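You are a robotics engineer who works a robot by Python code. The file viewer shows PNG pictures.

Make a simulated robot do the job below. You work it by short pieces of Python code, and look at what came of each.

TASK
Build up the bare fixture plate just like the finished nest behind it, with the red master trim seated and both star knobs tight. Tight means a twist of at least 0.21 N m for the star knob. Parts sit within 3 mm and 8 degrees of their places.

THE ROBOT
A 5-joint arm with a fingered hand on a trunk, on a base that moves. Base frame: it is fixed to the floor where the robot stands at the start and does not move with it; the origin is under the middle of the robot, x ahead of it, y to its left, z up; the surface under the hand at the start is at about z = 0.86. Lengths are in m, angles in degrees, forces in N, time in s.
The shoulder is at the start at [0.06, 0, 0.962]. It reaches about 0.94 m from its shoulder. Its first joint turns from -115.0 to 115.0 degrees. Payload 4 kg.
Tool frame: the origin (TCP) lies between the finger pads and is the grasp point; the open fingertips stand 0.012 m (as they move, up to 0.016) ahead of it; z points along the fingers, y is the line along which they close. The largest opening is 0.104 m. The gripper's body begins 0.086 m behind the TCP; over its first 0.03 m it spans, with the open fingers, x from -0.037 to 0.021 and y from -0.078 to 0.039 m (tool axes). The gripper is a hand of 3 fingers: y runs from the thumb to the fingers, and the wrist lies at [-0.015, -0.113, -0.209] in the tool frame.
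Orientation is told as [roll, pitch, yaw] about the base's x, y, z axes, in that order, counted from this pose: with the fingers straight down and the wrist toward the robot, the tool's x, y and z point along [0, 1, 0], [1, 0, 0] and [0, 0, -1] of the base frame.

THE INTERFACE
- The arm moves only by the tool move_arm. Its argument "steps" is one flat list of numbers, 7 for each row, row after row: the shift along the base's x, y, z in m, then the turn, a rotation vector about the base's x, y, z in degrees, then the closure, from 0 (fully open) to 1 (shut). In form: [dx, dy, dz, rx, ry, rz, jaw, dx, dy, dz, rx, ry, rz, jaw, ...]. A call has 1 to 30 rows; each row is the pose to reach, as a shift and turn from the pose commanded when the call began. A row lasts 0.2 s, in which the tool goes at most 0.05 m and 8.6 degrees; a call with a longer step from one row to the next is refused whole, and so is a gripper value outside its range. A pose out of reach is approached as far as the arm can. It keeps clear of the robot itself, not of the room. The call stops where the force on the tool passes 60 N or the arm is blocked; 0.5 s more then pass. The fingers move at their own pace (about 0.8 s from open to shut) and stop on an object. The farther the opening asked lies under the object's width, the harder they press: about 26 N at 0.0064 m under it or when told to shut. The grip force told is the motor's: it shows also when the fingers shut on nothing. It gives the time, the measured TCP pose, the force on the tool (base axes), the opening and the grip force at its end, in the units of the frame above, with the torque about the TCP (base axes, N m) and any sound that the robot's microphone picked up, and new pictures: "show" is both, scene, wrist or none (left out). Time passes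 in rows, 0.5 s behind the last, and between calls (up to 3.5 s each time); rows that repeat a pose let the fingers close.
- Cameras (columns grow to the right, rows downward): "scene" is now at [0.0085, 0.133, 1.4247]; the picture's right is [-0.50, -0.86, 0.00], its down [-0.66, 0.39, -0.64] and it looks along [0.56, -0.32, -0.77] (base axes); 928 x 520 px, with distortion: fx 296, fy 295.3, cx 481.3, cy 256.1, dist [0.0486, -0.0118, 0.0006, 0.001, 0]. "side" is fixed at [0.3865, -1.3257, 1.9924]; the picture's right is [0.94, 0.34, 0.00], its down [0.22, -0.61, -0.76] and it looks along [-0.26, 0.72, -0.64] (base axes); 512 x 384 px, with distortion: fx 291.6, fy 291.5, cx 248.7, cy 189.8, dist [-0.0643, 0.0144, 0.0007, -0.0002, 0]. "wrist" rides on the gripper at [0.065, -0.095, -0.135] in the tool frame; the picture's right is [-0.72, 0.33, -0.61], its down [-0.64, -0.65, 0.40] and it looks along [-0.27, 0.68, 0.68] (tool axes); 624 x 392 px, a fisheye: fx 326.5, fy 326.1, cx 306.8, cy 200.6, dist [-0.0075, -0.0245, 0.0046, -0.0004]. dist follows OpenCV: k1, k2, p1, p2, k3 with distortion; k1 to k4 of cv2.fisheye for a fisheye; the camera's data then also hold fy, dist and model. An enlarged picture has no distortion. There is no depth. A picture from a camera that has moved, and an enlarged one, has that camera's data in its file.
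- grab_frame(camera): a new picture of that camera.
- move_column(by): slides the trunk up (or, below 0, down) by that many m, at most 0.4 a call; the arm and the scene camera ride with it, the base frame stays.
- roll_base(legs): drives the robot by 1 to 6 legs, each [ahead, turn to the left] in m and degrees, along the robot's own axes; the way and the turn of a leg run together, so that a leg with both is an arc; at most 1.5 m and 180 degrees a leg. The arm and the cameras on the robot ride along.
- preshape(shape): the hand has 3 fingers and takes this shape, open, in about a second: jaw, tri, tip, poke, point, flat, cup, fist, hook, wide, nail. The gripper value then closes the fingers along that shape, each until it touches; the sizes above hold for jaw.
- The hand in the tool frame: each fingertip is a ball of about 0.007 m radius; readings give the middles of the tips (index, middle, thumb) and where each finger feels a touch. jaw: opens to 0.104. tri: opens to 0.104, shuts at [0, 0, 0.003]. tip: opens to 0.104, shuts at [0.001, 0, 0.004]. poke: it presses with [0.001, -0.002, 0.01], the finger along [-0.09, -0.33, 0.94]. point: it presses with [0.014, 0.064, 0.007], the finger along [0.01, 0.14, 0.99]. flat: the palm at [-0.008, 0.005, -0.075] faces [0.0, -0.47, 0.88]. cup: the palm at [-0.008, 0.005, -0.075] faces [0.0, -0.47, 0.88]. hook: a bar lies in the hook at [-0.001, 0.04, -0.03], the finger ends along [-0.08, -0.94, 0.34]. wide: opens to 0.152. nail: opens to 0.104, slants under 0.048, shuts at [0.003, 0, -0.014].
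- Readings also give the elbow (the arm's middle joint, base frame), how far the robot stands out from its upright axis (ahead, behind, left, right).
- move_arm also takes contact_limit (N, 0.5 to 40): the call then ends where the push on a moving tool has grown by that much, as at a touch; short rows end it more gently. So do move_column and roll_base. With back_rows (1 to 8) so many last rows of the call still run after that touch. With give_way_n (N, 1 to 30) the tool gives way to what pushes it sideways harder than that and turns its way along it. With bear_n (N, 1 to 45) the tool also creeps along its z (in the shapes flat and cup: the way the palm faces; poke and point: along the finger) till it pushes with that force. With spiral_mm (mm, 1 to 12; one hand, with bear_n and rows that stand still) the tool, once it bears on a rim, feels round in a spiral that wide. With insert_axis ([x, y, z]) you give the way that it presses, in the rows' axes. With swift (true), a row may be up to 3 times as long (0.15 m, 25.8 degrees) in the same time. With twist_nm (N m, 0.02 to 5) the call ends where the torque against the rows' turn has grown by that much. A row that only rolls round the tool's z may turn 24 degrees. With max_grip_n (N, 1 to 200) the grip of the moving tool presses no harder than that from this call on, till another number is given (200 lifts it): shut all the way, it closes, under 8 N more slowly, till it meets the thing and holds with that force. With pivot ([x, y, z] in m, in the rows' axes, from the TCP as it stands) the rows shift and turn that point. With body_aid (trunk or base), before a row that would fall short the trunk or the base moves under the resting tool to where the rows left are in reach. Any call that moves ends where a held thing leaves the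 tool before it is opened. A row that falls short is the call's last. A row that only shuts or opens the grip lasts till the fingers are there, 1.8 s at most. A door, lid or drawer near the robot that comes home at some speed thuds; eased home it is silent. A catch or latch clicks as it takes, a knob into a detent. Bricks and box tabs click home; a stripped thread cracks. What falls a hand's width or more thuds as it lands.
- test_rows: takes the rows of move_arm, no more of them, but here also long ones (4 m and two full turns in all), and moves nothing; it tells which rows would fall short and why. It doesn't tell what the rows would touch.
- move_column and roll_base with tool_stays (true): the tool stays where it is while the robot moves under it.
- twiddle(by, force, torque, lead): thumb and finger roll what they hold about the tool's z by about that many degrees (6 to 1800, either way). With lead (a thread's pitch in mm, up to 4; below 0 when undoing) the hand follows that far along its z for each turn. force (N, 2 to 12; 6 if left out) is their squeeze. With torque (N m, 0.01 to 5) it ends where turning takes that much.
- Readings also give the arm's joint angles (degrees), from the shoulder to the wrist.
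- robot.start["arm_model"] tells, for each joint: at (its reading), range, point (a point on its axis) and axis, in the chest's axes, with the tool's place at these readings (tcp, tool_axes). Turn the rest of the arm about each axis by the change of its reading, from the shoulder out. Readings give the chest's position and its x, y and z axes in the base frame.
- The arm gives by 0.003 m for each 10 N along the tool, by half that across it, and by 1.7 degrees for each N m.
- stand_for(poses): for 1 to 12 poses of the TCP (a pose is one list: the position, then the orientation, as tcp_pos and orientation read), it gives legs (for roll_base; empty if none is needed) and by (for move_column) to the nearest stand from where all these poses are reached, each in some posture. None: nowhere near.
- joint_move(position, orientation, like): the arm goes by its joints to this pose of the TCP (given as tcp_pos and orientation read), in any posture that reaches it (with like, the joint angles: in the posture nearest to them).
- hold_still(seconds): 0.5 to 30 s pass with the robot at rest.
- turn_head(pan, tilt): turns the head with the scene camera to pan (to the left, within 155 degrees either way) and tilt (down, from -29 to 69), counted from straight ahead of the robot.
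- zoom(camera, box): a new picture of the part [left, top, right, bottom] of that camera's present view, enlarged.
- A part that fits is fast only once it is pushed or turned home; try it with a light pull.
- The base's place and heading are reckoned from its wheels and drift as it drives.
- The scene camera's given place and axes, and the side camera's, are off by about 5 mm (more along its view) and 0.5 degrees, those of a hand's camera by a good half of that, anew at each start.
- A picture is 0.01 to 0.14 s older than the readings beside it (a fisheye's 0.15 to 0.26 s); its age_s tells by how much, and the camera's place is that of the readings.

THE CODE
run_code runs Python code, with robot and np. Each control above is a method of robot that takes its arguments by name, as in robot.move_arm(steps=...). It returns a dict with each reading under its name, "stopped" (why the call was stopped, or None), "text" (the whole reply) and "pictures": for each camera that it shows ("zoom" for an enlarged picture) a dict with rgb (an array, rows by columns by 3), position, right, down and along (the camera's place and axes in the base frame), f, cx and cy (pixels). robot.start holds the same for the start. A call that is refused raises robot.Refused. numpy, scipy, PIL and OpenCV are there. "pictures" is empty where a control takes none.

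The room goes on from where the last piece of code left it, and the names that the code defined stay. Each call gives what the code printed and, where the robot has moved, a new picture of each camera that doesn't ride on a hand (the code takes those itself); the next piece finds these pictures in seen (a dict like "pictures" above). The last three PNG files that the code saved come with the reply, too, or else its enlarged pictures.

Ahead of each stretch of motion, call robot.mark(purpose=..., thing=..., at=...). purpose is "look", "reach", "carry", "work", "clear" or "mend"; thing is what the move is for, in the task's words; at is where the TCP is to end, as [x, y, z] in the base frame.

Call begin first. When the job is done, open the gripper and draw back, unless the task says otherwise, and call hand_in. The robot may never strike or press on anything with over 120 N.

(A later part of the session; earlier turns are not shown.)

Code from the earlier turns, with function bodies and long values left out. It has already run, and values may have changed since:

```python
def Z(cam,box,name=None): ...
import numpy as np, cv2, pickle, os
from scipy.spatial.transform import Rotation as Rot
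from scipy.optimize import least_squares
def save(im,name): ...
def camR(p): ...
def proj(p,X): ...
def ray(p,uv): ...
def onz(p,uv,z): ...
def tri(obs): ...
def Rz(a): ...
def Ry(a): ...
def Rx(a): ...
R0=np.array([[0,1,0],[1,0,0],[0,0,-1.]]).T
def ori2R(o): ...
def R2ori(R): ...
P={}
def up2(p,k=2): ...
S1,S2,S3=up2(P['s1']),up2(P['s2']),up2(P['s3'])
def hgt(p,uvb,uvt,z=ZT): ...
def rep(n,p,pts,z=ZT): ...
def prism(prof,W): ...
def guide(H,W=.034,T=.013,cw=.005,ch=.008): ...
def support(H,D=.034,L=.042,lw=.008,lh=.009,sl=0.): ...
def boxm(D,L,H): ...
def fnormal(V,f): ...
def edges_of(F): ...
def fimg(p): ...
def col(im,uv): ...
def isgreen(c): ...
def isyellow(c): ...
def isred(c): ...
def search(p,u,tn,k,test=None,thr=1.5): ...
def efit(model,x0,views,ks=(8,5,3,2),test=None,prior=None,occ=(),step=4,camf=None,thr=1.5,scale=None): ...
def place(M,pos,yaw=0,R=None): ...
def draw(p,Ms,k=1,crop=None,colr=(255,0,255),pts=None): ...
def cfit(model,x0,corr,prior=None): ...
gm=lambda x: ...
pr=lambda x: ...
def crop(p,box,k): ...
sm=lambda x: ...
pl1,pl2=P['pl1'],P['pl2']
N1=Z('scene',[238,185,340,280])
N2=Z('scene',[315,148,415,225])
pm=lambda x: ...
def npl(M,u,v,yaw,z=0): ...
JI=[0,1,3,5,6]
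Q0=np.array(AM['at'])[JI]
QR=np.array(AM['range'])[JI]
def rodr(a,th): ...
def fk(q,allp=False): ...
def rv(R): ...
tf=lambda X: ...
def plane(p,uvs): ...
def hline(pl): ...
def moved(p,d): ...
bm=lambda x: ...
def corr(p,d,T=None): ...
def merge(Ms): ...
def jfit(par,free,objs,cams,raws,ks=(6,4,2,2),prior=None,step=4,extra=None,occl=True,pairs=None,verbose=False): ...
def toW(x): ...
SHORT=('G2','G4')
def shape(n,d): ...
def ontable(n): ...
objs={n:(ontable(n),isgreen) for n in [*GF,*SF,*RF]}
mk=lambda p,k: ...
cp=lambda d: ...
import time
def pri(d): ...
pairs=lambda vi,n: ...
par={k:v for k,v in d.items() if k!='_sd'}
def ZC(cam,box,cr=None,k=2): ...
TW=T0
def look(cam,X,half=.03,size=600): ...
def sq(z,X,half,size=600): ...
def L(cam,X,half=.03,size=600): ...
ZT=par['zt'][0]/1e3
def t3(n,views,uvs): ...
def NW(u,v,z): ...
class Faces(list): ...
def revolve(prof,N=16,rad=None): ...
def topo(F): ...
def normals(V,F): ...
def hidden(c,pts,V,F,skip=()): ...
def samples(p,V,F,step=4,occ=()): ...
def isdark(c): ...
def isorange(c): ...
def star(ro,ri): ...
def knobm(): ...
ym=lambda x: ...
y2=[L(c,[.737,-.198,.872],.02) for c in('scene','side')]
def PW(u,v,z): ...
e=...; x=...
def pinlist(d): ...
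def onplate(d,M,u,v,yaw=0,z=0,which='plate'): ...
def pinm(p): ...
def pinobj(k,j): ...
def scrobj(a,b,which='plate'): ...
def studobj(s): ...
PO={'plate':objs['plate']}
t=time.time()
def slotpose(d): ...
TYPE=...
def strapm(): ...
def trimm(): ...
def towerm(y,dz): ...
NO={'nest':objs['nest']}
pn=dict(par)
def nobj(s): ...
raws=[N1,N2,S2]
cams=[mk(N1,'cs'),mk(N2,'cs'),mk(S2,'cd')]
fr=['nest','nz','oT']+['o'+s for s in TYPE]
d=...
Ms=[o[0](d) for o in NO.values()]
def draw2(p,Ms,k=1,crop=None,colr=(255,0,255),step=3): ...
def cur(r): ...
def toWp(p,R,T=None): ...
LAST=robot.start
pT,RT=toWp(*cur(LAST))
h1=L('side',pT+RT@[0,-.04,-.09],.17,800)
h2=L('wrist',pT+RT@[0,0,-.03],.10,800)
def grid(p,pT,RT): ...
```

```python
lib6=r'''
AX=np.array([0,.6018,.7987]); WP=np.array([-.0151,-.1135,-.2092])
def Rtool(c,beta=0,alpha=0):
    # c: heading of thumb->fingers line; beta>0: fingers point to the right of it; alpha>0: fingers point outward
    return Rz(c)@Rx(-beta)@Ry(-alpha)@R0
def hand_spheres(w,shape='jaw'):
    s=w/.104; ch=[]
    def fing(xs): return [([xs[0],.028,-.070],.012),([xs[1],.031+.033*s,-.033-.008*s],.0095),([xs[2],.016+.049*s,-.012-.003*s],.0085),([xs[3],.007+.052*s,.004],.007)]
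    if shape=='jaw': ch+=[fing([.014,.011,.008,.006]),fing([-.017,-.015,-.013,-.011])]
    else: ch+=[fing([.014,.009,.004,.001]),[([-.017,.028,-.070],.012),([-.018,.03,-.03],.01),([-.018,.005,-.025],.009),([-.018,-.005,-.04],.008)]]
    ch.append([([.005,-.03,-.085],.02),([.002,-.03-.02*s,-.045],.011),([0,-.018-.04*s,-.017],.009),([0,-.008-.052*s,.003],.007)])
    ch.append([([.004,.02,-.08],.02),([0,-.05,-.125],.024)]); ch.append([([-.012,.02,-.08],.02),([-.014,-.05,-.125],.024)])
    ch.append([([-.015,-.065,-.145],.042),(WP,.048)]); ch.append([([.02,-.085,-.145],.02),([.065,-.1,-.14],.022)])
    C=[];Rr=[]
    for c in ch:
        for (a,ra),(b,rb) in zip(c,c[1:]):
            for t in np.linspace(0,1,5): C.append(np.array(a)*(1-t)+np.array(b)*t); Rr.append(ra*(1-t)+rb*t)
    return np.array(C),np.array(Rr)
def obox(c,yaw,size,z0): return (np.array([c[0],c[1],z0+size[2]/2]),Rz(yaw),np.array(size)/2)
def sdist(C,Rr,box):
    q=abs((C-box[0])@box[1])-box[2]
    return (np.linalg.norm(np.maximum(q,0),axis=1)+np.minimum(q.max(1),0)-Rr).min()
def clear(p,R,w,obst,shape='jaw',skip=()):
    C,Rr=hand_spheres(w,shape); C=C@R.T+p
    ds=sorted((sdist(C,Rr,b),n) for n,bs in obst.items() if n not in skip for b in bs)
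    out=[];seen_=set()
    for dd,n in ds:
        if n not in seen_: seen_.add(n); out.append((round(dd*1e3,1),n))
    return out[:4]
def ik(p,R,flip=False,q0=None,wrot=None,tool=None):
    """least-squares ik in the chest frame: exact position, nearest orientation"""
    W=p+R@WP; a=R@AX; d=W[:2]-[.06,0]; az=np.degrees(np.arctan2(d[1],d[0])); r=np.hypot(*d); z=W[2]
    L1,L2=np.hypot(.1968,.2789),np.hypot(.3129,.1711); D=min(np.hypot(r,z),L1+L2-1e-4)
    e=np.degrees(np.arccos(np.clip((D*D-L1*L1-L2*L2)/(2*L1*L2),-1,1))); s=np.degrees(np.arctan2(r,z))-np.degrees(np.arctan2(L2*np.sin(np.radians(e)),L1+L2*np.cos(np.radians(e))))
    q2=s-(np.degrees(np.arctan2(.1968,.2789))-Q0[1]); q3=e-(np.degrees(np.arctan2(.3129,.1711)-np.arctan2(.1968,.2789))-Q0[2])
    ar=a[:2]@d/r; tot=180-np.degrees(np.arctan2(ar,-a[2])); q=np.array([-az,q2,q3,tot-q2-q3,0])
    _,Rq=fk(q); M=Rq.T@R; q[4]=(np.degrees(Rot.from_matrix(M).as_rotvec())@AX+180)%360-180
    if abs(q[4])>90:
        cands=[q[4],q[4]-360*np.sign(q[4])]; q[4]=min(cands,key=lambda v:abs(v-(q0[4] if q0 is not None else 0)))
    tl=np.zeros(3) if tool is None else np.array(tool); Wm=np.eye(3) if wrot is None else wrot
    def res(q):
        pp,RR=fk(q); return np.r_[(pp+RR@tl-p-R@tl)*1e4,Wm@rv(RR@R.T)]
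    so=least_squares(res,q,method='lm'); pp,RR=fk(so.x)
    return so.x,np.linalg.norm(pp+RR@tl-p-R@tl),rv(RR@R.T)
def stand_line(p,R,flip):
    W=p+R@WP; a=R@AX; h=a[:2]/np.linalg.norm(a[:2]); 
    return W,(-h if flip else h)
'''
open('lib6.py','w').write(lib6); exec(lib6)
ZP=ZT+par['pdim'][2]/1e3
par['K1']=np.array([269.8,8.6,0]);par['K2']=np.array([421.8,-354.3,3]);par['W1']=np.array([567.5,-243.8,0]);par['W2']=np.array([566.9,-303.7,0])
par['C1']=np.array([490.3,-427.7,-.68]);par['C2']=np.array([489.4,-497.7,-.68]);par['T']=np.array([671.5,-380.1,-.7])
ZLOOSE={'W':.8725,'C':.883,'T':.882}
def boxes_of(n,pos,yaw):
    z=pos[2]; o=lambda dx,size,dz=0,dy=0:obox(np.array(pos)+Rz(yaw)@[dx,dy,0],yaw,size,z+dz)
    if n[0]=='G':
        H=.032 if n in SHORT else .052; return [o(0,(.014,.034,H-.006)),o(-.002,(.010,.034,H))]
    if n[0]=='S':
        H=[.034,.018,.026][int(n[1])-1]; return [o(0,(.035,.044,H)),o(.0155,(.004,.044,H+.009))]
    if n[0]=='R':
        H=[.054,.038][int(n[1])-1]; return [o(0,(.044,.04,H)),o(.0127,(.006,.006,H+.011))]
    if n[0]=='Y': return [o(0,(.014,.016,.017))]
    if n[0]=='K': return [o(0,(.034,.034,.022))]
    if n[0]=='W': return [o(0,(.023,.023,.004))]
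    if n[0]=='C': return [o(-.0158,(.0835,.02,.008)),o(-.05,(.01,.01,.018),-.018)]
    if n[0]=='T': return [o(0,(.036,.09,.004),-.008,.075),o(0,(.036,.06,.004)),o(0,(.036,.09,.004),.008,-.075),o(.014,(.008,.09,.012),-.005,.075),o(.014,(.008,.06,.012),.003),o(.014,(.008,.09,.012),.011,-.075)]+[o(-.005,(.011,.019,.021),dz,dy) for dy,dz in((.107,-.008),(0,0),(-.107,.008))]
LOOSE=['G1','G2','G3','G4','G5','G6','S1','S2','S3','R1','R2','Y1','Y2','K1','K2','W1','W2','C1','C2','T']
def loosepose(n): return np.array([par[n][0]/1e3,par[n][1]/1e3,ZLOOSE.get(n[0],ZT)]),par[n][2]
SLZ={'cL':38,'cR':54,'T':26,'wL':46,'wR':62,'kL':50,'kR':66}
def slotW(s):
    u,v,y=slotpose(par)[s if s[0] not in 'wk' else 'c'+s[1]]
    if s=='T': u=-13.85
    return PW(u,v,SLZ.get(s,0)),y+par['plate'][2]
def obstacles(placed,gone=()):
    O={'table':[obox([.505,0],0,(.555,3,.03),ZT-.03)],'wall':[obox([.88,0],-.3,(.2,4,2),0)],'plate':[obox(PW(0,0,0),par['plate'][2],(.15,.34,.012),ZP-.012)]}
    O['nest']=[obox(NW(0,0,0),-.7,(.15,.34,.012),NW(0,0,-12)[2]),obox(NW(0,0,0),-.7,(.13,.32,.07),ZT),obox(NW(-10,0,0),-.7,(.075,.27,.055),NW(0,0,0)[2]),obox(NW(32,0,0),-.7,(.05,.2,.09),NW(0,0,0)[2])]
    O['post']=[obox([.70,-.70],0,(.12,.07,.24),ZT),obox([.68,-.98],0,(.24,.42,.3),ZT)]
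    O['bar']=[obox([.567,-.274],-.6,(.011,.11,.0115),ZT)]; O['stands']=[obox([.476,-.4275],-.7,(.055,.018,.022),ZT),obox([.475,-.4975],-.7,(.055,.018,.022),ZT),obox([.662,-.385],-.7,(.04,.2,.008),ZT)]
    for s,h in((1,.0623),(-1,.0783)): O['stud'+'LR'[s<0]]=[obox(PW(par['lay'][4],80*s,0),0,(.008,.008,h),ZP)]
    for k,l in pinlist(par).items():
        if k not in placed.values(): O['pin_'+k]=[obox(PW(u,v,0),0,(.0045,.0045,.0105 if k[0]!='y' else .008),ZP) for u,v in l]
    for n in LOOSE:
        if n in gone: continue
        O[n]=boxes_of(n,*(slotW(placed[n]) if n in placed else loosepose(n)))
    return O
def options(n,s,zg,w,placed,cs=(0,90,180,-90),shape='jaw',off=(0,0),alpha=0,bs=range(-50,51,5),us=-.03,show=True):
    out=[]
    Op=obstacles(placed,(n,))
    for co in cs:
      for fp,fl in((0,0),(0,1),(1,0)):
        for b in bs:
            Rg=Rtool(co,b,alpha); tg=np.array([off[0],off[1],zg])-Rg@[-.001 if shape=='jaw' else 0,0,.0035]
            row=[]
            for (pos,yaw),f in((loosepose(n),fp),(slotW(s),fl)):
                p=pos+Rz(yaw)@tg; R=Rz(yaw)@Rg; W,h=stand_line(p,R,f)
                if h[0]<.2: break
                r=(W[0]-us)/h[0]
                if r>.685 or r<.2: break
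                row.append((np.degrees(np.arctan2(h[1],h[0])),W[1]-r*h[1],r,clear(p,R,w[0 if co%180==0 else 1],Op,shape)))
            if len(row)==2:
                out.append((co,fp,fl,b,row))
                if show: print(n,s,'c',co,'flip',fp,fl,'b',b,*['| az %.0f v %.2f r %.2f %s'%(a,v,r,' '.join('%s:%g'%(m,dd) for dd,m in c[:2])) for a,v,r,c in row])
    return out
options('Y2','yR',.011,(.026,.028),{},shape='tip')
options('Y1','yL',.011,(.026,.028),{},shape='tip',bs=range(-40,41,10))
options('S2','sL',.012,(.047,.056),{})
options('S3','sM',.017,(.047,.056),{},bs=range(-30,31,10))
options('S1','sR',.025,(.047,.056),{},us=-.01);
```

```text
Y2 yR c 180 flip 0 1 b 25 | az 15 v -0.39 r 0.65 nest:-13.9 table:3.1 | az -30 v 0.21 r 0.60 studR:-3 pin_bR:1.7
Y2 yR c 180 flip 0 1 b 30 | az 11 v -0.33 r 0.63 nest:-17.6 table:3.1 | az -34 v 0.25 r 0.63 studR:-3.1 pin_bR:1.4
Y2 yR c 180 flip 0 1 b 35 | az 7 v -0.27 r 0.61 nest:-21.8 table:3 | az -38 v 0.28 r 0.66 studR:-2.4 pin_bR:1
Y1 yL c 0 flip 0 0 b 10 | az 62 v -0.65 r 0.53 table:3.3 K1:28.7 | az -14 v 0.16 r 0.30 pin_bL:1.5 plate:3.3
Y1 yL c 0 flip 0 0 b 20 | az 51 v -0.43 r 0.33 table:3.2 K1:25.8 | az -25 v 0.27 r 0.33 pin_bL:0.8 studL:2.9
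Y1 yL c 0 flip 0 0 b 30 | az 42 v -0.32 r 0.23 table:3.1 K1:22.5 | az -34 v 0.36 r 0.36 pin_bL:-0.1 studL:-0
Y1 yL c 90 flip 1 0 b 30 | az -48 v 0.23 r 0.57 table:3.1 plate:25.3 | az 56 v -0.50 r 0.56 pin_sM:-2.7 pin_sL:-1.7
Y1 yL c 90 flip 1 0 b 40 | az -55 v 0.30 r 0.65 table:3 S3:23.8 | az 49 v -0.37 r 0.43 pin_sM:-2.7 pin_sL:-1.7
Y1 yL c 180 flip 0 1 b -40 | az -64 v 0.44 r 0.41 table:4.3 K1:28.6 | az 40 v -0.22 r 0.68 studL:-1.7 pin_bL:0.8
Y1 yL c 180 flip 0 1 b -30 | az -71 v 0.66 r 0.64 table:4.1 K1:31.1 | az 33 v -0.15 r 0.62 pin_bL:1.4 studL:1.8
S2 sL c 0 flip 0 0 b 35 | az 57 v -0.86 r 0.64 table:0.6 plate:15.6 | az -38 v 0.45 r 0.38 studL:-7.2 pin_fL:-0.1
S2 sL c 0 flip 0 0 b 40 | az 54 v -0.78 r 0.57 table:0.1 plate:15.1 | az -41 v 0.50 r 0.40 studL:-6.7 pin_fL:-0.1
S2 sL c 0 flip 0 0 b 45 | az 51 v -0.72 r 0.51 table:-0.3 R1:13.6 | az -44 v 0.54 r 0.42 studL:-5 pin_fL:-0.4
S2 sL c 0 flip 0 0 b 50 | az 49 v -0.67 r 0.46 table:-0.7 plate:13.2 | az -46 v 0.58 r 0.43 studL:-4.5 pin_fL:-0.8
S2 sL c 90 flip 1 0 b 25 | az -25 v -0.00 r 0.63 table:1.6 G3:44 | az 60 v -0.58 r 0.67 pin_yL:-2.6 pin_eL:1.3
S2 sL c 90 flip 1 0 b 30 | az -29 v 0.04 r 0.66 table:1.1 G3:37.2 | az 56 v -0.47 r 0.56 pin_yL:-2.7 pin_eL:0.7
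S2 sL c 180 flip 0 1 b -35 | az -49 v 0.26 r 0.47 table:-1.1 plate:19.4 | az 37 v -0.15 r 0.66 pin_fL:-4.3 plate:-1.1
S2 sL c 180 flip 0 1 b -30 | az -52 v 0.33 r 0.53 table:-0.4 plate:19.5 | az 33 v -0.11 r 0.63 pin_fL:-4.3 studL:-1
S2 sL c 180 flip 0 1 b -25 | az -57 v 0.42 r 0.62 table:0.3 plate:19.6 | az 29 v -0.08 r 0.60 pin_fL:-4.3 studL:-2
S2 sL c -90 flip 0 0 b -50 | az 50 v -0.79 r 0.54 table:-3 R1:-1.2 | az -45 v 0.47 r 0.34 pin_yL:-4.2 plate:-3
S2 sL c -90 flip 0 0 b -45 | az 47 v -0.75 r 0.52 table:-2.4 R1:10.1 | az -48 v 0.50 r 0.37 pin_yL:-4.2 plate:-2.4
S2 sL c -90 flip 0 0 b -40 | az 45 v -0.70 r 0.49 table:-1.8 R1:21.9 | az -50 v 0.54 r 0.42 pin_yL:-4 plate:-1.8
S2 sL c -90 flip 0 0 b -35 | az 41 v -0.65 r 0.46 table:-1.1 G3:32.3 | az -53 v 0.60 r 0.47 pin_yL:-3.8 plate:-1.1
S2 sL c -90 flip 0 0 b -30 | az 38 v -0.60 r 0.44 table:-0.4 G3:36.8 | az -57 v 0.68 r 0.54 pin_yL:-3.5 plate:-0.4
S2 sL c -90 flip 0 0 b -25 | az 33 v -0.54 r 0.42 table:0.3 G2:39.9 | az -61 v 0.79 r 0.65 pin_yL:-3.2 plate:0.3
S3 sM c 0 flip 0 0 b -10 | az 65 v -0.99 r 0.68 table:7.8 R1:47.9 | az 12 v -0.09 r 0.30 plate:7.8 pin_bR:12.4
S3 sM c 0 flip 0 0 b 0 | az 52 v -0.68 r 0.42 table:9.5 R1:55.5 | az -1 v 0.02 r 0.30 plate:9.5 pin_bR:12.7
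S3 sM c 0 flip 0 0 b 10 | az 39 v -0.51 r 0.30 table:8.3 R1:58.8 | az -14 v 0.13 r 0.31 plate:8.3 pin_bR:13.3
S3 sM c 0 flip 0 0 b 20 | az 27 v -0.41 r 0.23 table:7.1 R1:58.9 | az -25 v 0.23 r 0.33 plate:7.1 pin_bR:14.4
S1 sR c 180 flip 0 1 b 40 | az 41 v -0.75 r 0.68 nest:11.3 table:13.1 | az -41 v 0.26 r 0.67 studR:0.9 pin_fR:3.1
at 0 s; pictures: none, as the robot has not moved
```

```python
par['Y2'][2]+=180
options('Y2','yR',.011,(.024,.026),{},shape='tip',cs=(-90,))
pl={'Y2':'yR'}
options('S1','sR',.026,(.047,.054),pl,us=-.015,alpha=7,cs=(90,))
pl={'Y2':'yR','S1':'sR','S2':'sL','Y1':'yL','S3':'sM'}
print()
for g,ss in(('G2',('fL','eL')),('G4',('fL','eL')),('G1',('fR','bL','bR','eR')),('G3',('fR','bL','bR','eR')),('G5',('fR','bL','bR','eR')),('G6',('fR','bL','bR','eR'))):
    for s in ss:
        o=options(g,s,.0245 if g in SHORT else .041,(.026,.046),pl,us=-.02,cs=(0,180),show=False)
        o=[x for x in o if min(x[4][0][3][0][0],x[4][1][3][0][0])>-3]
        o.sort(key=lambda x:abs(x[3])+10*(x[1]+x[2]))
        for co,fp,fl,b,row in o[:3]: print(g,s,'c',co,'flip',fp,fl,'b',b,*['| az %.0f v %.2f r %.2f %s'%(a,v,r,' '.join('%s:%g'%(m,dd) for dd,m in c[:2])) for a,v,r,c in row])
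print()
for g,s,zg in(('R1','rR',.044),('R2','rL',.028)):
    o=options(g,s,zg,(.056,.052),pl,us=-.02,show=False)
    o.sort(key=lambda x:abs(x[3])+10*(x[1]+x[2]))
    for co,fp,fl,b,row in o[:8]: print(g,s,'c',co,'flip',fp,fl,'b',b,*['| az %.0f v %.2f r %.2f %s'%(a,v,r,' '.join('%s:%g'%(m,dd) for dd,m in c[:3])) for a,v,r,c in row])
```

```text
Y2 yR c -90 flip 0 0 b -50 | az -0 v -0.23 r 0.56 table:4.3 G5:5.6 | az -45 v 0.34 r 0.33 pin_sM:-1.7 pin_sR:-1.1
Y2 yR c -90 flip 0 0 b -45 | az -2 v -0.20 r 0.57 table:4.4 G5:5.2 | az -48 v 0.37 r 0.37 pin_sM:-1.7 pin_sR:-1.1
Y2 yR c -90 flip 0 0 b -40 | az -5 v -0.16 r 0.58 table:4.3 G5:6 | az -50 v 0.42 r 0.41 pin_sM:-1.7 pin_sR:-1.1
Y2 yR c -90 flip 0 0 b -35 | az -8 v -0.12 r 0.60 table:4.2 G5:8.9 | az -53 v 0.47 r 0.46 pin_sM:-1.7 pin_sR:-1.2
Y2 yR c -90 flip 0 0 b -30 | az -12 v -0.07 r 0.62 table:4.1 G5:12.7 | az -57 v 0.55 r 0.53 pin_sM:-1.8 pin_sR:-1.2
Y2 yR c -90 flip 0 0 b -25 | az -16 v -0.01 r 0.64 table:4 wall:11.1 | az -61 v 0.66 r 0.64 pin_sM:-1.8 pin_sR:-1.3
S1 sR c 90 flip 0 0 b 30 | az -36 v 0.28 r 0.66 nest:0.9 table:15.2 | az 62 v -0.77 r 0.65 Y2:1.7 pin_eR:10

G2 fL c 0 flip 0 0 b 0 | az -34 v 0.20 r 0.52 table:17 plate:22.9 | az -1 v 0.10 r 0.26 S2:-1 pin_fL:15.3
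G2 fL c 0 flip 0 0 b -5 | az -28 v 0.11 r 0.47 table:16.1 plate:22.9 | az 6 v 0.05 r 0.26 S2:-1.9 pin_fL:14.8
G2 fL c 0 flip 0 0 b 5 | az -41 v 0.30 r 0.58 table:16.4 plate:22.9 | az -7 v 0.15 r 0.27 S2:-1.6 pin_fL:14.9
G2 eL c 0 flip 0 0 b -25 | az -5 v -0.14 r 0.38 table:12.8 plate:22.7 | az -61 v 0.82 r 0.63 S2:-0.7 plate:12.8
G2 eL c 0 flip 0 0 b -30 | az -1 v -0.18 r 0.37 table:12.1 plate:22.4 | az -57 v 0.71 r 0.53 S2:-1.4 plate:12.1
G2 eL c 0 flip 0 0 b -35 | az 3 v -0.22 r 0.36 table:11.4 plate:22.1 | az -53 v 0.64 r 0.45 S2:-2.1 plate:11.4
G4 fL c 180 flip 0 1 b -15 | az -38 v 0.05 r 0.61 table:14.4 bar:34.8 | az 18 v 0.01 r 0.52 S2:0.2 pin_fL:13.8
G4 fL c 180 flip 0 1 b -20 | az -33 v -0.03 r 0.56 table:13.6 bar:34.9 | az 24 v -0.02 r 0.54 S2:0.3 pin_fL:13.4
G4 fL c 180 flip 0 1 b -25 | az -28 v -0.10 r 0.51 table:12.8 bar:34.9 | az 29 v -0.06 r 0.56 S2:0.4 plate:12.8
G1 bL c 0 flip 0 1 b -15 | az -42 v 0.40 r 0.61 nest:27.3 table:30.9 | az 18 v -0.04 r 0.57 S3:7.8 S2:8.3
G1 bL c 0 flip 0 1 b -20 | az -36 v 0.31 r 0.55 table:30.1 nest:30.3 | az 24 v -0.09 r 0.59 S2:7.9 S3:8.2
G1 bL c 0 flip 0 1 b -25 | az -32 v 0.23 r 0.50 table:29.3 G2:33 | az 29 v -0.13 r 0.62 S2:7.6 S3:8.7
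G1 bR c 0 flip 0 1 b -15 | az -42 v 0.40 r 0.61 nest:27.3 table:30.9 | az 18 v -0.12 r 0.57 S3:4.1 S1:5.9
G1 bR c 0 flip 0 1 b -20 | az -36 v 0.31 r 0.55 table:30.1 nest:30.3 | az 24 v -0.17 r 0.59 S3:4.1 S1:6
G1 bR c 0 flip 0 1 b -25 | az -32 v 0.23 r 0.50 table:29.3 G2:33 | az 29 v -0.21 r 0.62 S3:4.3 S1:6.2
G3 fR c 0 flip 0 0 b 0 | az -2 v -0.30 r 0.40 table:33.5 W2:43.4 | az -1 v -0.06 r 0.26 S1:-0.5 studR:19.8
G3 fR c 0 flip 0 0 b -5 | az 5 v -0.36 r 0.40 table:32.6 W2:43.4 | az 6 v -0.11 r 0.26 S1:-1.4 studR:19.2
G3 fR c 0 flip 0 0 b 5 | az -8 v -0.23 r 0.40 table:32.9 W2:43.1 | az -7 v -0.01 r 0.26 S1:-1.1 studR:19.6
G3 bL c 0 flip 0 1 b 0 | az -2 v -0.30 r 0.40 table:33.5 W2:43.4 | az -1 v 0.09 r 0.54 S3:6.9 S2:10
G3 bL c 180 flip 1 0 b 0 | az -2 v -0.27 r 0.63 table:33.5 K2:41 | az -1 v 0.06 r 0.31 S3:14.4 S2:16.6
G3 bL c 0 flip 0 1 b -5 | az 5 v -0.36 r 0.40 table:32.6 W2:43.4 | az 6 v 0.04 r 0.55 S3:7.2 S2:9.4
G3 bR c 0 flip 0 1 b 0 | az -2 v -0.30 r 0.40 table:33.5 W2:43.4 | az -1 v 0.01 r 0.54 S3:4.7 S1:5.8
G3 bR c 180 flip 1 0 b 0 | az -2 v -0.27 r 0.63 table:33.5 K2:41 | az -1 v -0.02 r 0.31 S3:12.7 S1:13.5
G3 bR c 0 flip 0 1 b -5 | az 5 v -0.36 r 0.40 table:32.6 W2:43.4 | az 6 v -0.04 r 0.54 S3:4.4 S1:5.8
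G3 eR c 0 flip 0 0 b 25 | az -31 v 0.02 r 0.47 table:30.6 W2:41.4 | az 60 v -0.77 r 0.64 S1:-0 pin_eR:25.4
G3 eR c 0 flip 0 0 b 30 | az -35 v 0.08 r 0.49 table:30.1 W2:40.9 | az 56 v -0.66 r 0.54 S1:-0.3 pin_eR:24.9
G3 eR c 0 flip 0 0 b 35 | az -39 v 0.14 r 0.52 table:29.6 W2:40.3 | az 52 v -0.58 r 0.47 S1:-0.5 pin_eR:24.5
G5 bL c 180 flip 0 0 b 50 | az 29 v -0.66 r 0.66 wall:22.2 T:25.1 | az -46 v 0.55 r 0.46 studL:3.1 S3:14.2
G5 bR c 180 flip 0 0 b 50 | az 29 v -0.66 r 0.66 wall:22.2 T:25.1 | az -46 v 0.47 r 0.46 S3:10.8 S1:13.2
G6 fR c 180 flip 0 1 b 20 | az 8 v -0.61 r 0.63 wall:-1.6 T:24.3 | az -25 v 0.12 r 0.54 S1:0.1 studR:25.7
G6 fR c 180 flip 0 1 b 25 | az 3 v -0.54 r 0.62 wall:0.3 T:22.6 | az -30 v 0.15 r 0.56 S1:0 pin_fR:25.4
G6 fR c 180 flip 0 1 b 30 | az -2 v -0.48 r 0.61 wall:2.2 T:20.3 | az -34 v 0.19 r 0.59 S1:-0.1 pin_fR:24.9
G6 bL c 180 flip 0 0 b 20 | az 8 v -0.61 r 0.63 wall:-1.6 T:24.3 | az -25 v 0.28 r 0.35 studL:11 S3:14.4
G6 bL c 180 flip 0 0 b 25 | az 3 v -0.54 r 0.62 wall:0.3 T:22.6 | az -30 v 0.33 r 0.36 studL:9.2 S3:14.4
G6 bL c 180 flip 0 0 b 30 | az -2 v -0.48 r 0.61 wall:2.2 T:20.3 | az -34 v 0.38 r 0.38 studL:7.5 S3:14.4
G6 bR c 180 flip 0 0 b 20 | az 8 v -0.61 r 0.63 wall:-1.6 T:24.3 | az -25 v 0.20 r 0.35 S3:12.5 S1:13.4
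G6 bR c 180 flip 0 0 b 25 | az 3 v -0.54 r 0.62 wall:0.3 T:22.6 | az -30 v 0.25 r 0.36 S3:12.4 S1:13.4
G6 bR c 180 flip 0 0 b 30 | az -2 v -0.48 r 0.61 wall:2.2 T:20.3 | az -34 v 0.30 r 0.38 S3:12.4 S1:13.4

R1 rR c 0 flip 0 0 b 0 | az -59 v 0.22 r 0.55 table:36.5 K2:40.5 C1:78.2 | az -1 v -0.06 r 0.34 S1:-5.5 studR:18.7 pin_rR:31.9
R1 rR c 0 flip 0 0 b -5 | az -52 v 0.09 r 0.44 table:35.6 K2:40.8 C1:79 | az 6 v -0.12 r 0.34 S1:-5.4 studR:18.7 pin_rR:31.7
R1 rR c 0 flip 0 0 b -10 | az -46 v -0.00 r 0.37 table:34.8 K2:41.1 C1:79.8 | az 12 v -0.18 r 0.35 S1:-5.3 studR:18.7 pin_rR:30.9
R1 rR c 0 flip 0 0 b -15 | az -40 v -0.08 r 0.31 table:33.9 K2:41.4 C1:80.6 | az 18 v -0.23 r 0.36 S1:-5.3 studR:18.7 pin_rR:30.2
R1 rR c 0 flip 0 0 b -20 | az -34 v -0.13 r 0.27 table:33.1 K2:41.8 R2:77.3 | az 24 v -0.29 r 0.37 S1:-5.2 studR:18.7 pin_rR:29.5
R1 rR c 0 flip 0 0 b -25 | az -29 v -0.17 r 0.24 table:32.3 K2:42.3 R2:73.8 | az 29 v -0.34 r 0.38 S1:-5.1 studR:18.7 pin_rR:28.7
R1 rR c 0 flip 0 0 b -30 | az -25 v -0.21 r 0.22 table:31.6 K2:42.7 R2:70.5 | az 33 v -0.39 r 0.40 S1:-5.1 studR:18.7 pin_rR:28.1
R1 rR c 90 flip 0 0 b 30 | az -2 v -0.31 r 0.21 table:33.1 K2:36.4 R2:96.3 | az 56 v -0.69 r 0.63 S1:19.8 studR:22 S3:23.4
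R2 rL c 0 flip 1 0 b 0 | az 51 v -0.86 r 0.61 table:20.5 R1:80.3 C1:102.5 | az -1 v 0.10 r 0.34 S2:-5.5 studL:18.7 pin_rL:19.8
R2 rL c 180 flip 0 1 b 0 | az 51 v -0.91 r 0.42 table:20.5 R1:67.2 C1:92.3 | az -1 v 0.13 r 0.57 S2:-6.5 studL:17.9 plate:20.5
R2 rL c 0 flip 1 0 b 5 | az 45 v -0.79 r 0.55 table:19.9 R1:81.7 C1:101.3 | az -7 v 0.16 r 0.34 S2:-5.6 studL:18.7 pin_rL:19.4
R2 rL c 180 flip 0 1 b -5 | az 58 v -1.03 r 0.52 table:19.6 R1:69.1 C1:90.1 | az 6 v 0.08 r 0.57 S2:-7.3 studL:17.9 plate:19.6
R2 rL c 180 flip 0 1 b 5 | az 45 v -0.82 r 0.35 table:19.9 R1:65.4 C1:94.1 | az -7 v 0.17 r 0.57 S2:-7.1 studL:17.9 plate:19.9
R2 rL c 0 flip 1 0 b 10 | az 38 v -0.74 r 0.52 table:19.3 R1:82.8 C1:99.7 | az -14 v 0.22 r 0.35 S2:-5.7 studL:18.7 pin_rL:19
R2 rL c 180 flip 0 1 b -10 | az 64 v -1.21 r 0.67 table:18.8 R1:71.1 C1:87.6 | az 12 v 0.03 r 0.58 S2:-7.3 studL:17.9 plate:18.8
R2 rL c 180 flip 0 1 b 10 | az 38 v -0.74 r 0.29 table:19.3 R1:63.7 C1:95.6 | az -14 v 0.22 r 0.58 S2:-7.3 studL:17.9 plate:19.3
at 0 s; pictures: none, as the robot has not moved
```

```python
lib7=r'''
from scipy.optimize import brentq
def upd(r):
    global LAST
    LAST=r; HIST.append({k:v for k,v in r.items() if k not in('pictures',)}); return r
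def brief(r):
    p,R=toWp(*cur(r))
    print('t %.1f'%r['time_s'],'W',(p*1e3).round(1),'ori',R2ori(R).round(1),'F',r['wrist_force'],'M',r['ft_torque'],'w',r['gripper_width'],'g',r['grasp_force'],'q',np.array(r['joint angles'])[JI],'chest z',r['chest position'][2],'stopped',r['stopped'])
    base=('time_s','tcp_pos','orientation','wrist_force','ft_torque','gripper_width','grasp_force','shape','joint angles','elbow','trunk travel','robot x, y','stands out','chest','head pan')
    ex=[l for l in r['text'].split('\n') if not l.startswith(base)]
    if ex: print('   ',' | '.join(ex))
def chestW(r=None):
    r=LAST if r is None else r
    A=np.array(r['chest axes']); h=np.degrees(np.arctan2(A[0][1],A[0][0]))
    hb=r['robot x, y, heading'][2]
    return toWp(np.array(r['chest position']),Rz(h))
def baseW():
    p,R=chestW(); return np.array([p[0],p[1],np.degrees(np.arctan2(R[1,0],R[0,0]))])
def toO(p): return Rz(-TW[2])@(np.array(p)-[TW[0],TW[1],0])
def tcpW(): return toWp(*cur(LAST))
def ikW(p,R,q0=None,ch=None,**k):
    c,Rc=chestW() if ch is None else ch
    if 'wrot' in k and k['wrot'] is not None: k['wrot']=k['wrot']@Rc
    q,e,r=ik(Rc.T@(p-c),Rc.T@R,q0=q0,**k); return q,e,Rc@r
def fkW(q,ch=None):
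    c,Rc=chestW() if ch is None else ch; p,R=fk(q); return Rc@p+c,Rc@R
def qnow(): return np.array(LAST['joint angles'])[JI].astype(float)
def qfit():
    p,R=tcpW(); return ikW(p,R,q0=qnow())[0]
def J(w): return float(np.clip(1-w/.104,0,1))
def mark(purpose,thing,p): robot.mark(purpose=purpose,thing=thing,at=[round(float(v),4) for v in toO(p)])
def rows_from(poses,jaws,ref=None):
    p0,R0w=tcpW() if ref is None else ref; M=Rz(-TW[2]); out=[]
    for (p,R),j in zip(poses,jaws): out+=[*(M@(p-p0)),*(M@rv(R@R0w.T)),j]
    return [float(v) for v in out]
def timed(dense,vmax=.04,wmax=7.5,ease=2.5,nmin=2):
    d=np.array([max(np.linalg.norm(b[0]-a[0])/vmax,np.linalg.norm(rv(b[1]@a[1].T))/wmax) for a,b in zip(dense,dense[1:])])
    s=np.r_[0,np.cumsum(d)]; n=max(nmin,int(np.ceil(s[-1]+ease)))
    while True:
        i=np.arange(n)+.5; v=np.minimum(1,np.minimum(i,n-i)/ease+.08)
        if v.sum()>=s[-1]: break
        n+=1
    t=np.cumsum(v)/v.sum()*s[-1]; return np.interp(t,s,np.arange(len(s)))
def cyl(p,ch):
    c,Rc=ch; l=Rc.T@(p-c)-[.06,0,0]; return np.array([np.hypot(l[0],l[1]),p[2]])
def q_from(az_q1,r,z,tot,roll,ch):
    # joint values with the TCP at radius r and height z, wrist pitch sum tot and given roll
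    p,R=fk([0,20,60,tot-80,roll]); W=p+R@WP; off=p-W
    rw=np.sqrt(max(r*r-off[1]**2,1e-6))-off[0]; zw=z-ch[0][2]-off[2]
    L1,L2=np.hypot(.1968,.2789),np.hypot(.3129,.1711); D=min(np.hypot(rw,zw),L1+L2-1e-4)
    e=np.degrees(np.arccos(np.clip((D*D-L1*L1-L2*L2)/(2*L1*L2),-1,1))); s=np.degrees(np.arctan2(rw,zw))-np.degrees(np.arctan2(L2*np.sin(np.radians(e)),L1+L2*np.cos(np.radians(e))))
    q2=s-(np.degrees(np.arctan2(.1968,.2789))-Q0[1]); q3=e-(np.degrees(np.arctan2(.3129,.1711)-np.arctan2(.1968,.2789))-Q0[2])
    return np.array([az_q1,q2,q3,tot-q2-q3,roll])
def q2s(q,ch):
    p,R=fk(q); return np.array([q[0],np.hypot(p[0]-.06,p[1]),p[2]+ch[0][2],q[1]+q[2]+q[3],q[4]])
def smooth_path(qs,rad=.5):
    """corner-rounded path through joint waypoints, straight in (q1, r, z, pitch, roll)"""
    ch=chestW(); S=[q2s(q,ch) for q in qs]; sc=np.array([.008,1,1,.004,.004]); pts=[S[0]]
    for i in range(1,len(S)-1):
        a,b,c=S[i-1],S[i],S[i+1]; la,lc=np.linalg.norm((a-b)*sc),np.linalg.norm((c-b)*sc); d=min(la*rad,lc*rad,.05)
        A=b+(a-b)*d/max(la,1e-9); C=b+(c-b)*d/max(lc,1e-9)
        pts+=[(1-t)**2*A+2*t*(1-t)*b+t*t*C for t in np.linspace(0,1,9)]
    pts.append(S[-1]); out=[pts[0]]
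    for a,b in zip(pts,pts[1:]):
        n=max(1,int(np.linalg.norm((a-b)*sc)/.01)); out+=[a+(b-a)*t for t in np.arange(1,n+1)/n]
    return np.array([q_from(*s,ch) for s in out])
def plan(qs,j0,j1=None,jwin=(0,1),**k):
    Q=smooth_path([qfit(),*qs]); dense=[fkW(q) for q in Q]; t=timed(dense,**k)
    Qr=np.array([np.interp(t,np.arange(len(Q)),Q[:,i]) for i in range(5)]).T
    j1=j0 if j1 is None else j1; f=np.clip(((np.arange(len(t))+1)/len(t)-jwin[0])/max(jwin[1]-jwin[0],1e-6),0,1)
    return Qr,j0+(j1-j0)*f
def check(Qr,jaws,O,shape='jaw',skip=(),wfix=None,held=None):
    worst=(1e9,'',0); lim=((Qr<QR[:,0])|(Qr>QR[:,1])).any()
    for i,(q,j) in enumerate(zip(Qr,jaws)):
        p,R=fkW(q); c=clear(p,R,(1-j)*.104 if wfix is None else wfix,O,shape,skip)[0]
        if c[0]<worst[0]: worst=(c[0],c[1],i)
        if held is not None:
            C=held@R.T+p; c=min((sdist(C,0,b)*1e3,n) for n,bs in O.items() if n not in skip for b in bs)
            if c[0]<worst[0] and i>2: worst=(round(c[0],1),'held-'+c[1],i)
    print('rows',len(Qr),'min clearance',worst,'LIMIT' if lim else '','q end',Qr[-1].round(1)); return worst[0],lim
def run(Qr,jaws,test=False,**k):
    for i in range(0,len(Qr),30):
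        ref=fkW(qfit()); st=rows_from([fkW(q) for q in Qr[i:i+30]],jaws[i:i+30],ref)
        if test: print(robot.test_rows(steps=st)['text'].split('\n')[0]); return
        r=upd(robot.move_arm(steps=st,**k))
        if r['stopped']: break
    brief(r); return r
def grasp_pose(pos,yaw,co,beta,alpha,zg,off=(0,0),shape='jaw'):
    Rg=Rtool(co,beta,alpha); tg=np.array([off[0],off[1],zg])-Rg@[-.001 if shape=='jaw' else .0005,0,.0035]
    return pos+Rz(yaw)@tg,Rz(yaw)@Rg
def solve_beta(f,sh=None,lo=-60,hi=60,flip=False):
    if sh is None: c,Rc=chestW(); sh=c+Rc@[.06,0,0]
    def g(b):
        W,h=stand_line(*f(b),flip); d=W[:2]-sh[:2]; return h[0]*d[1]-h[1]*d[0]
    return brentq(g,lo,hi)
'''
open('lib7.py','w').write(lib7); exec(lib7)
HIST=[]; PLACED={}
print(baseW(),qfit(),qnow())
pos,yaw=loosepose('R1')
f=lambda b:grasp_pose(pos,yaw,0,b,0,.044)
b=solve_beta(f); pg,Rg=f(b); print(b,pg,R2ori(Rg))
c,Rc=chestW(); print(ikW(pg,Rg,ch=(c+[0,0,.16],Rc)),clear(pg,Rg,.062,obstacles({},('R1',))))
mark('reach','tall clamp riser',pg)
r=upd(robot.move_column(by=.16,tool_stays=True)); brief(r)
```

```text
[ -0.0002  -0.0006 -13.2   ] [34.0861 28.9937 38.1498 75.8628  0.2312] [34.1 28.9 38.4 75.7  0.2]
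-5.27870595223972 [ 0.3392 -0.3365  0.9089] [  5.2787   0.     -58.5879]
(array([ 38.4245,  18.6248, 139.555 , -15.4946,   8.7288]), np.float64(1.021032694211387e-09), array([ 0.0007, -0.0009,  0.0008])) [(np.float64(30.4), 'S3'), (np.float64(35.6), 'table'), (np.float64(39.5), 'K2'), (np.float64(76.7), 'C1')]
t 2.8 W [ 492.6 -461.9 1202.2] ori [  0.1   0.  -47.5] F [0.6, 0.6, -0.4] M [-0.03, 0.05, -0.02] w 0.1034 g 0.0 q [34.1 20.5 77.8 44.8  0.2] chest z 1.1209 stopped None
    fingertips: [[0.0061, 0.058, 0.0041], [-0.0117, 0.0591, 0.0032], [0.0001, -0.0594, 0.0017]]
at 3 s; pictures: scene, side
```

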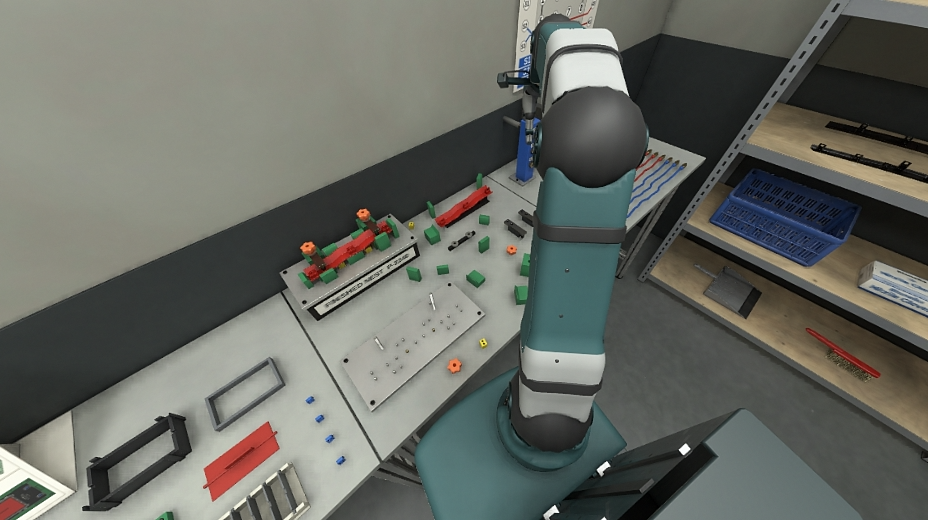

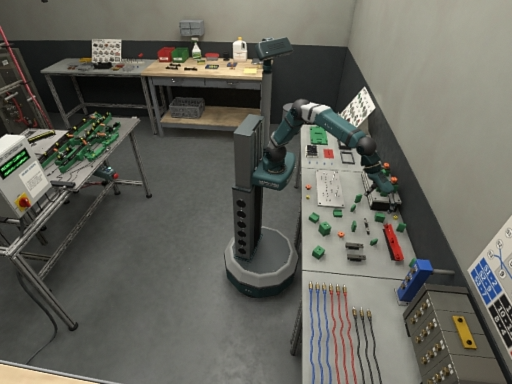

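```python
b=solve_beta(f); pg,Rg=f(b)
qh=ikW(pg+[0,0,.04],Rg)[0]; qa=ikW(pg+[0,0,.10],Rg)[0]
Qr,js=plan([qa,qh],0,J(.062)); check(Qr,js,obstacles({}))
run(Qr,js,test=True)
r=run(Qr,js)
print('err',(tcpW()[0]-pg-[0,0,.04])*1e3,rv(tcpW()[1]@Rg.T))
wv=robot.grab_frame(camera='wrist')['pictures']['wrist']
X=pos+[0,0,.04]
v1=L('wrist',X+[0,0,.01],.07,700); v2=L('side',X+[0,0,.04],.09,700)
M=ontable('R1')(par)
save(np.hstack([draw(v1,[M]),draw(v2,[M])]),'a.png'); save(up2(wv)['rgb'],'b.png')
```

```text
rows 11 min clearance (np.float64(22.2), 'R1', 10)  q end [ 38.5  11.3 139.3  -7.9   8.7]
every row is in reach
t 5.5 W [ 339.6 -336.3  949.7] ori [  5.2   0.  -58.6] F [0.6, 0.2, 0.3] M [0.02, -0.02, -0.01] w 0.0632 g 0.0 q [ 38.5  11.3 139.   -7.6   8.7] chest z 1.1209 stopped None
    fingertips: [[0.0061, 0.038, 0.0039], [-0.0107, 0.0381, 0.0036], [-0.0007, -0.0383, 0.0022]] | joints allow a turn about the tool's z of: [0.0, 0.0]
err [0.3999 0.1328 0.8304] [-0.0251  0.0411 -0.0121]
at 6 s; pictures: scene, side, a.png, b.png
```

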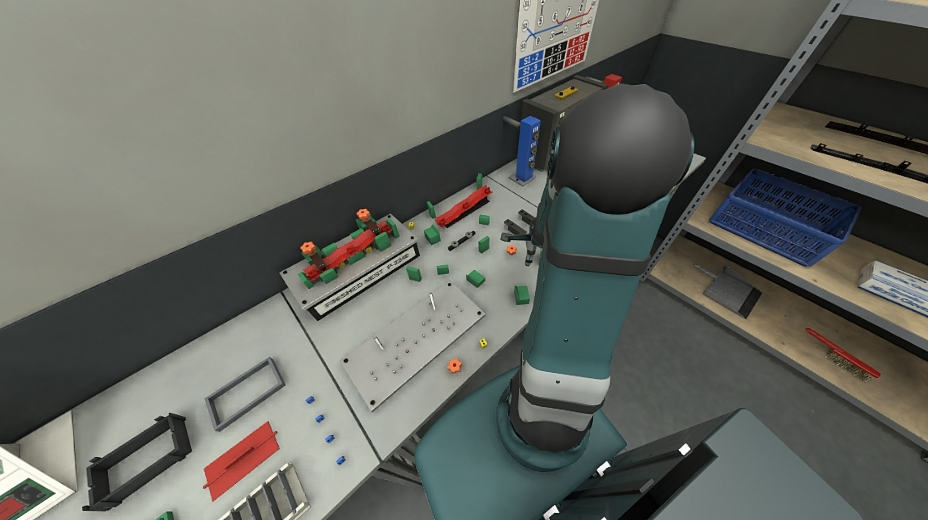

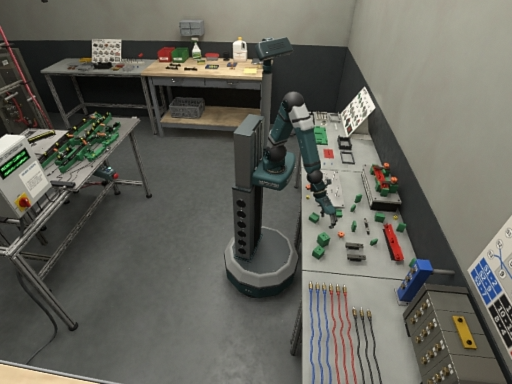

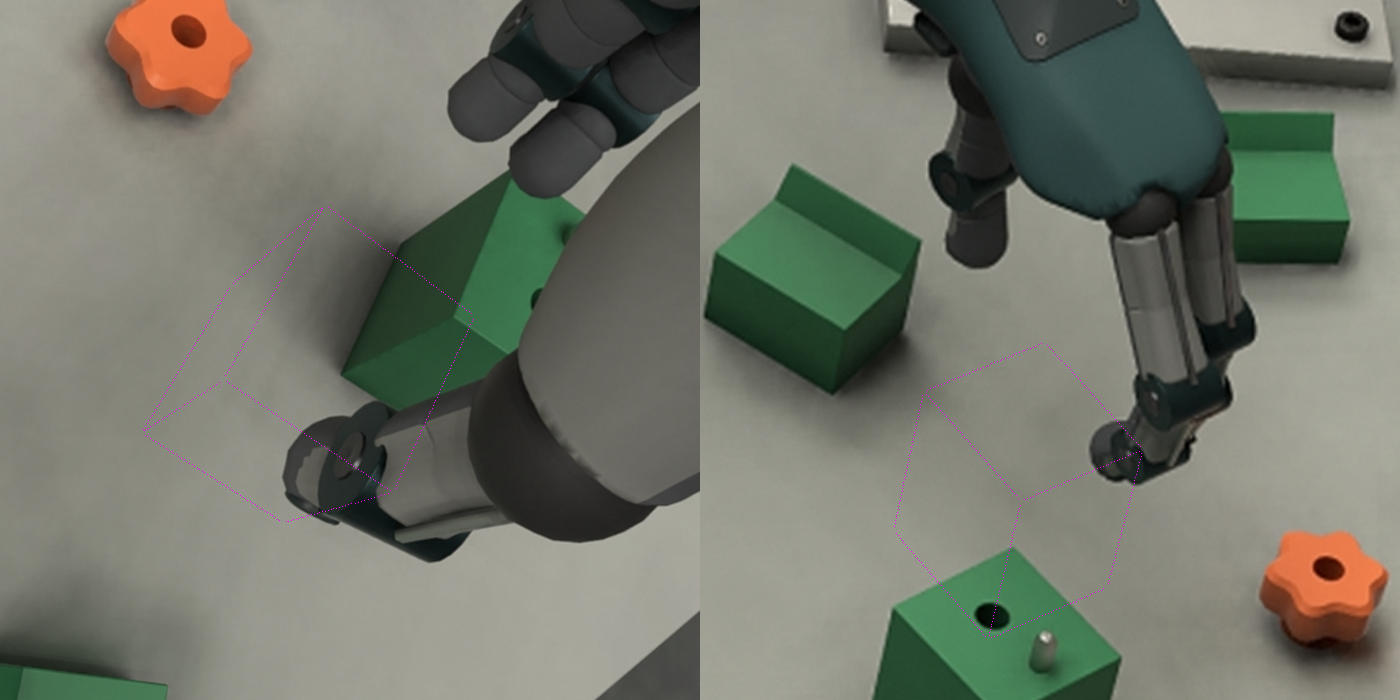

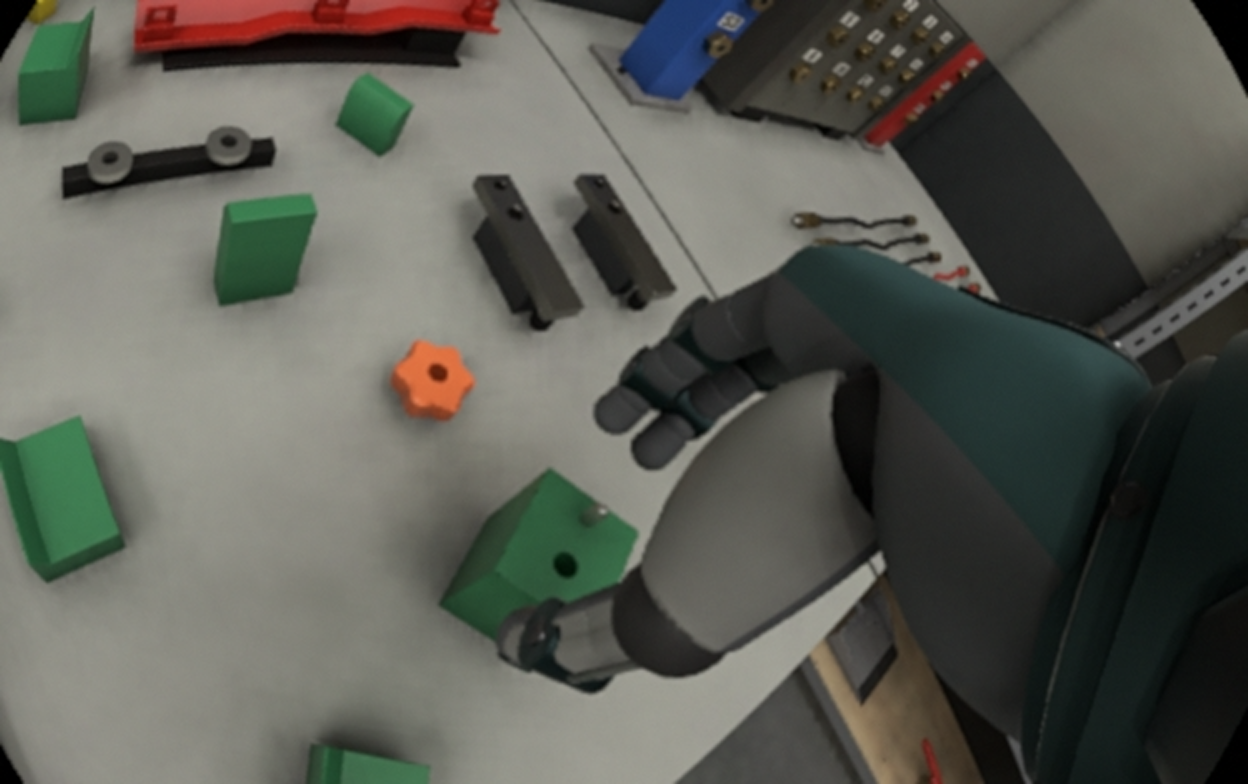

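```python
wv0=corr(wv,par['cw'],TW)
wv1=corr(robot.grab_frame(camera='wrist')['pictures']['wrist'],par['cw'],TW)
Ms=[ontable(n)(par) for n in LOOSE if n[0] in 'GSRY']
save(np.vstack([draw(wv0,Ms,2,(0,0,450,392)),]),'a.png'); save(draw(wv1,Ms,2,(0,0,450,392)),'b.png')
sv1=L('side',[.45,-.28,.88],.25,900); save(draw(sv1,Ms),'c.png')
```

```text
at 6 s; pictures: a.png, b.png, c.png
```

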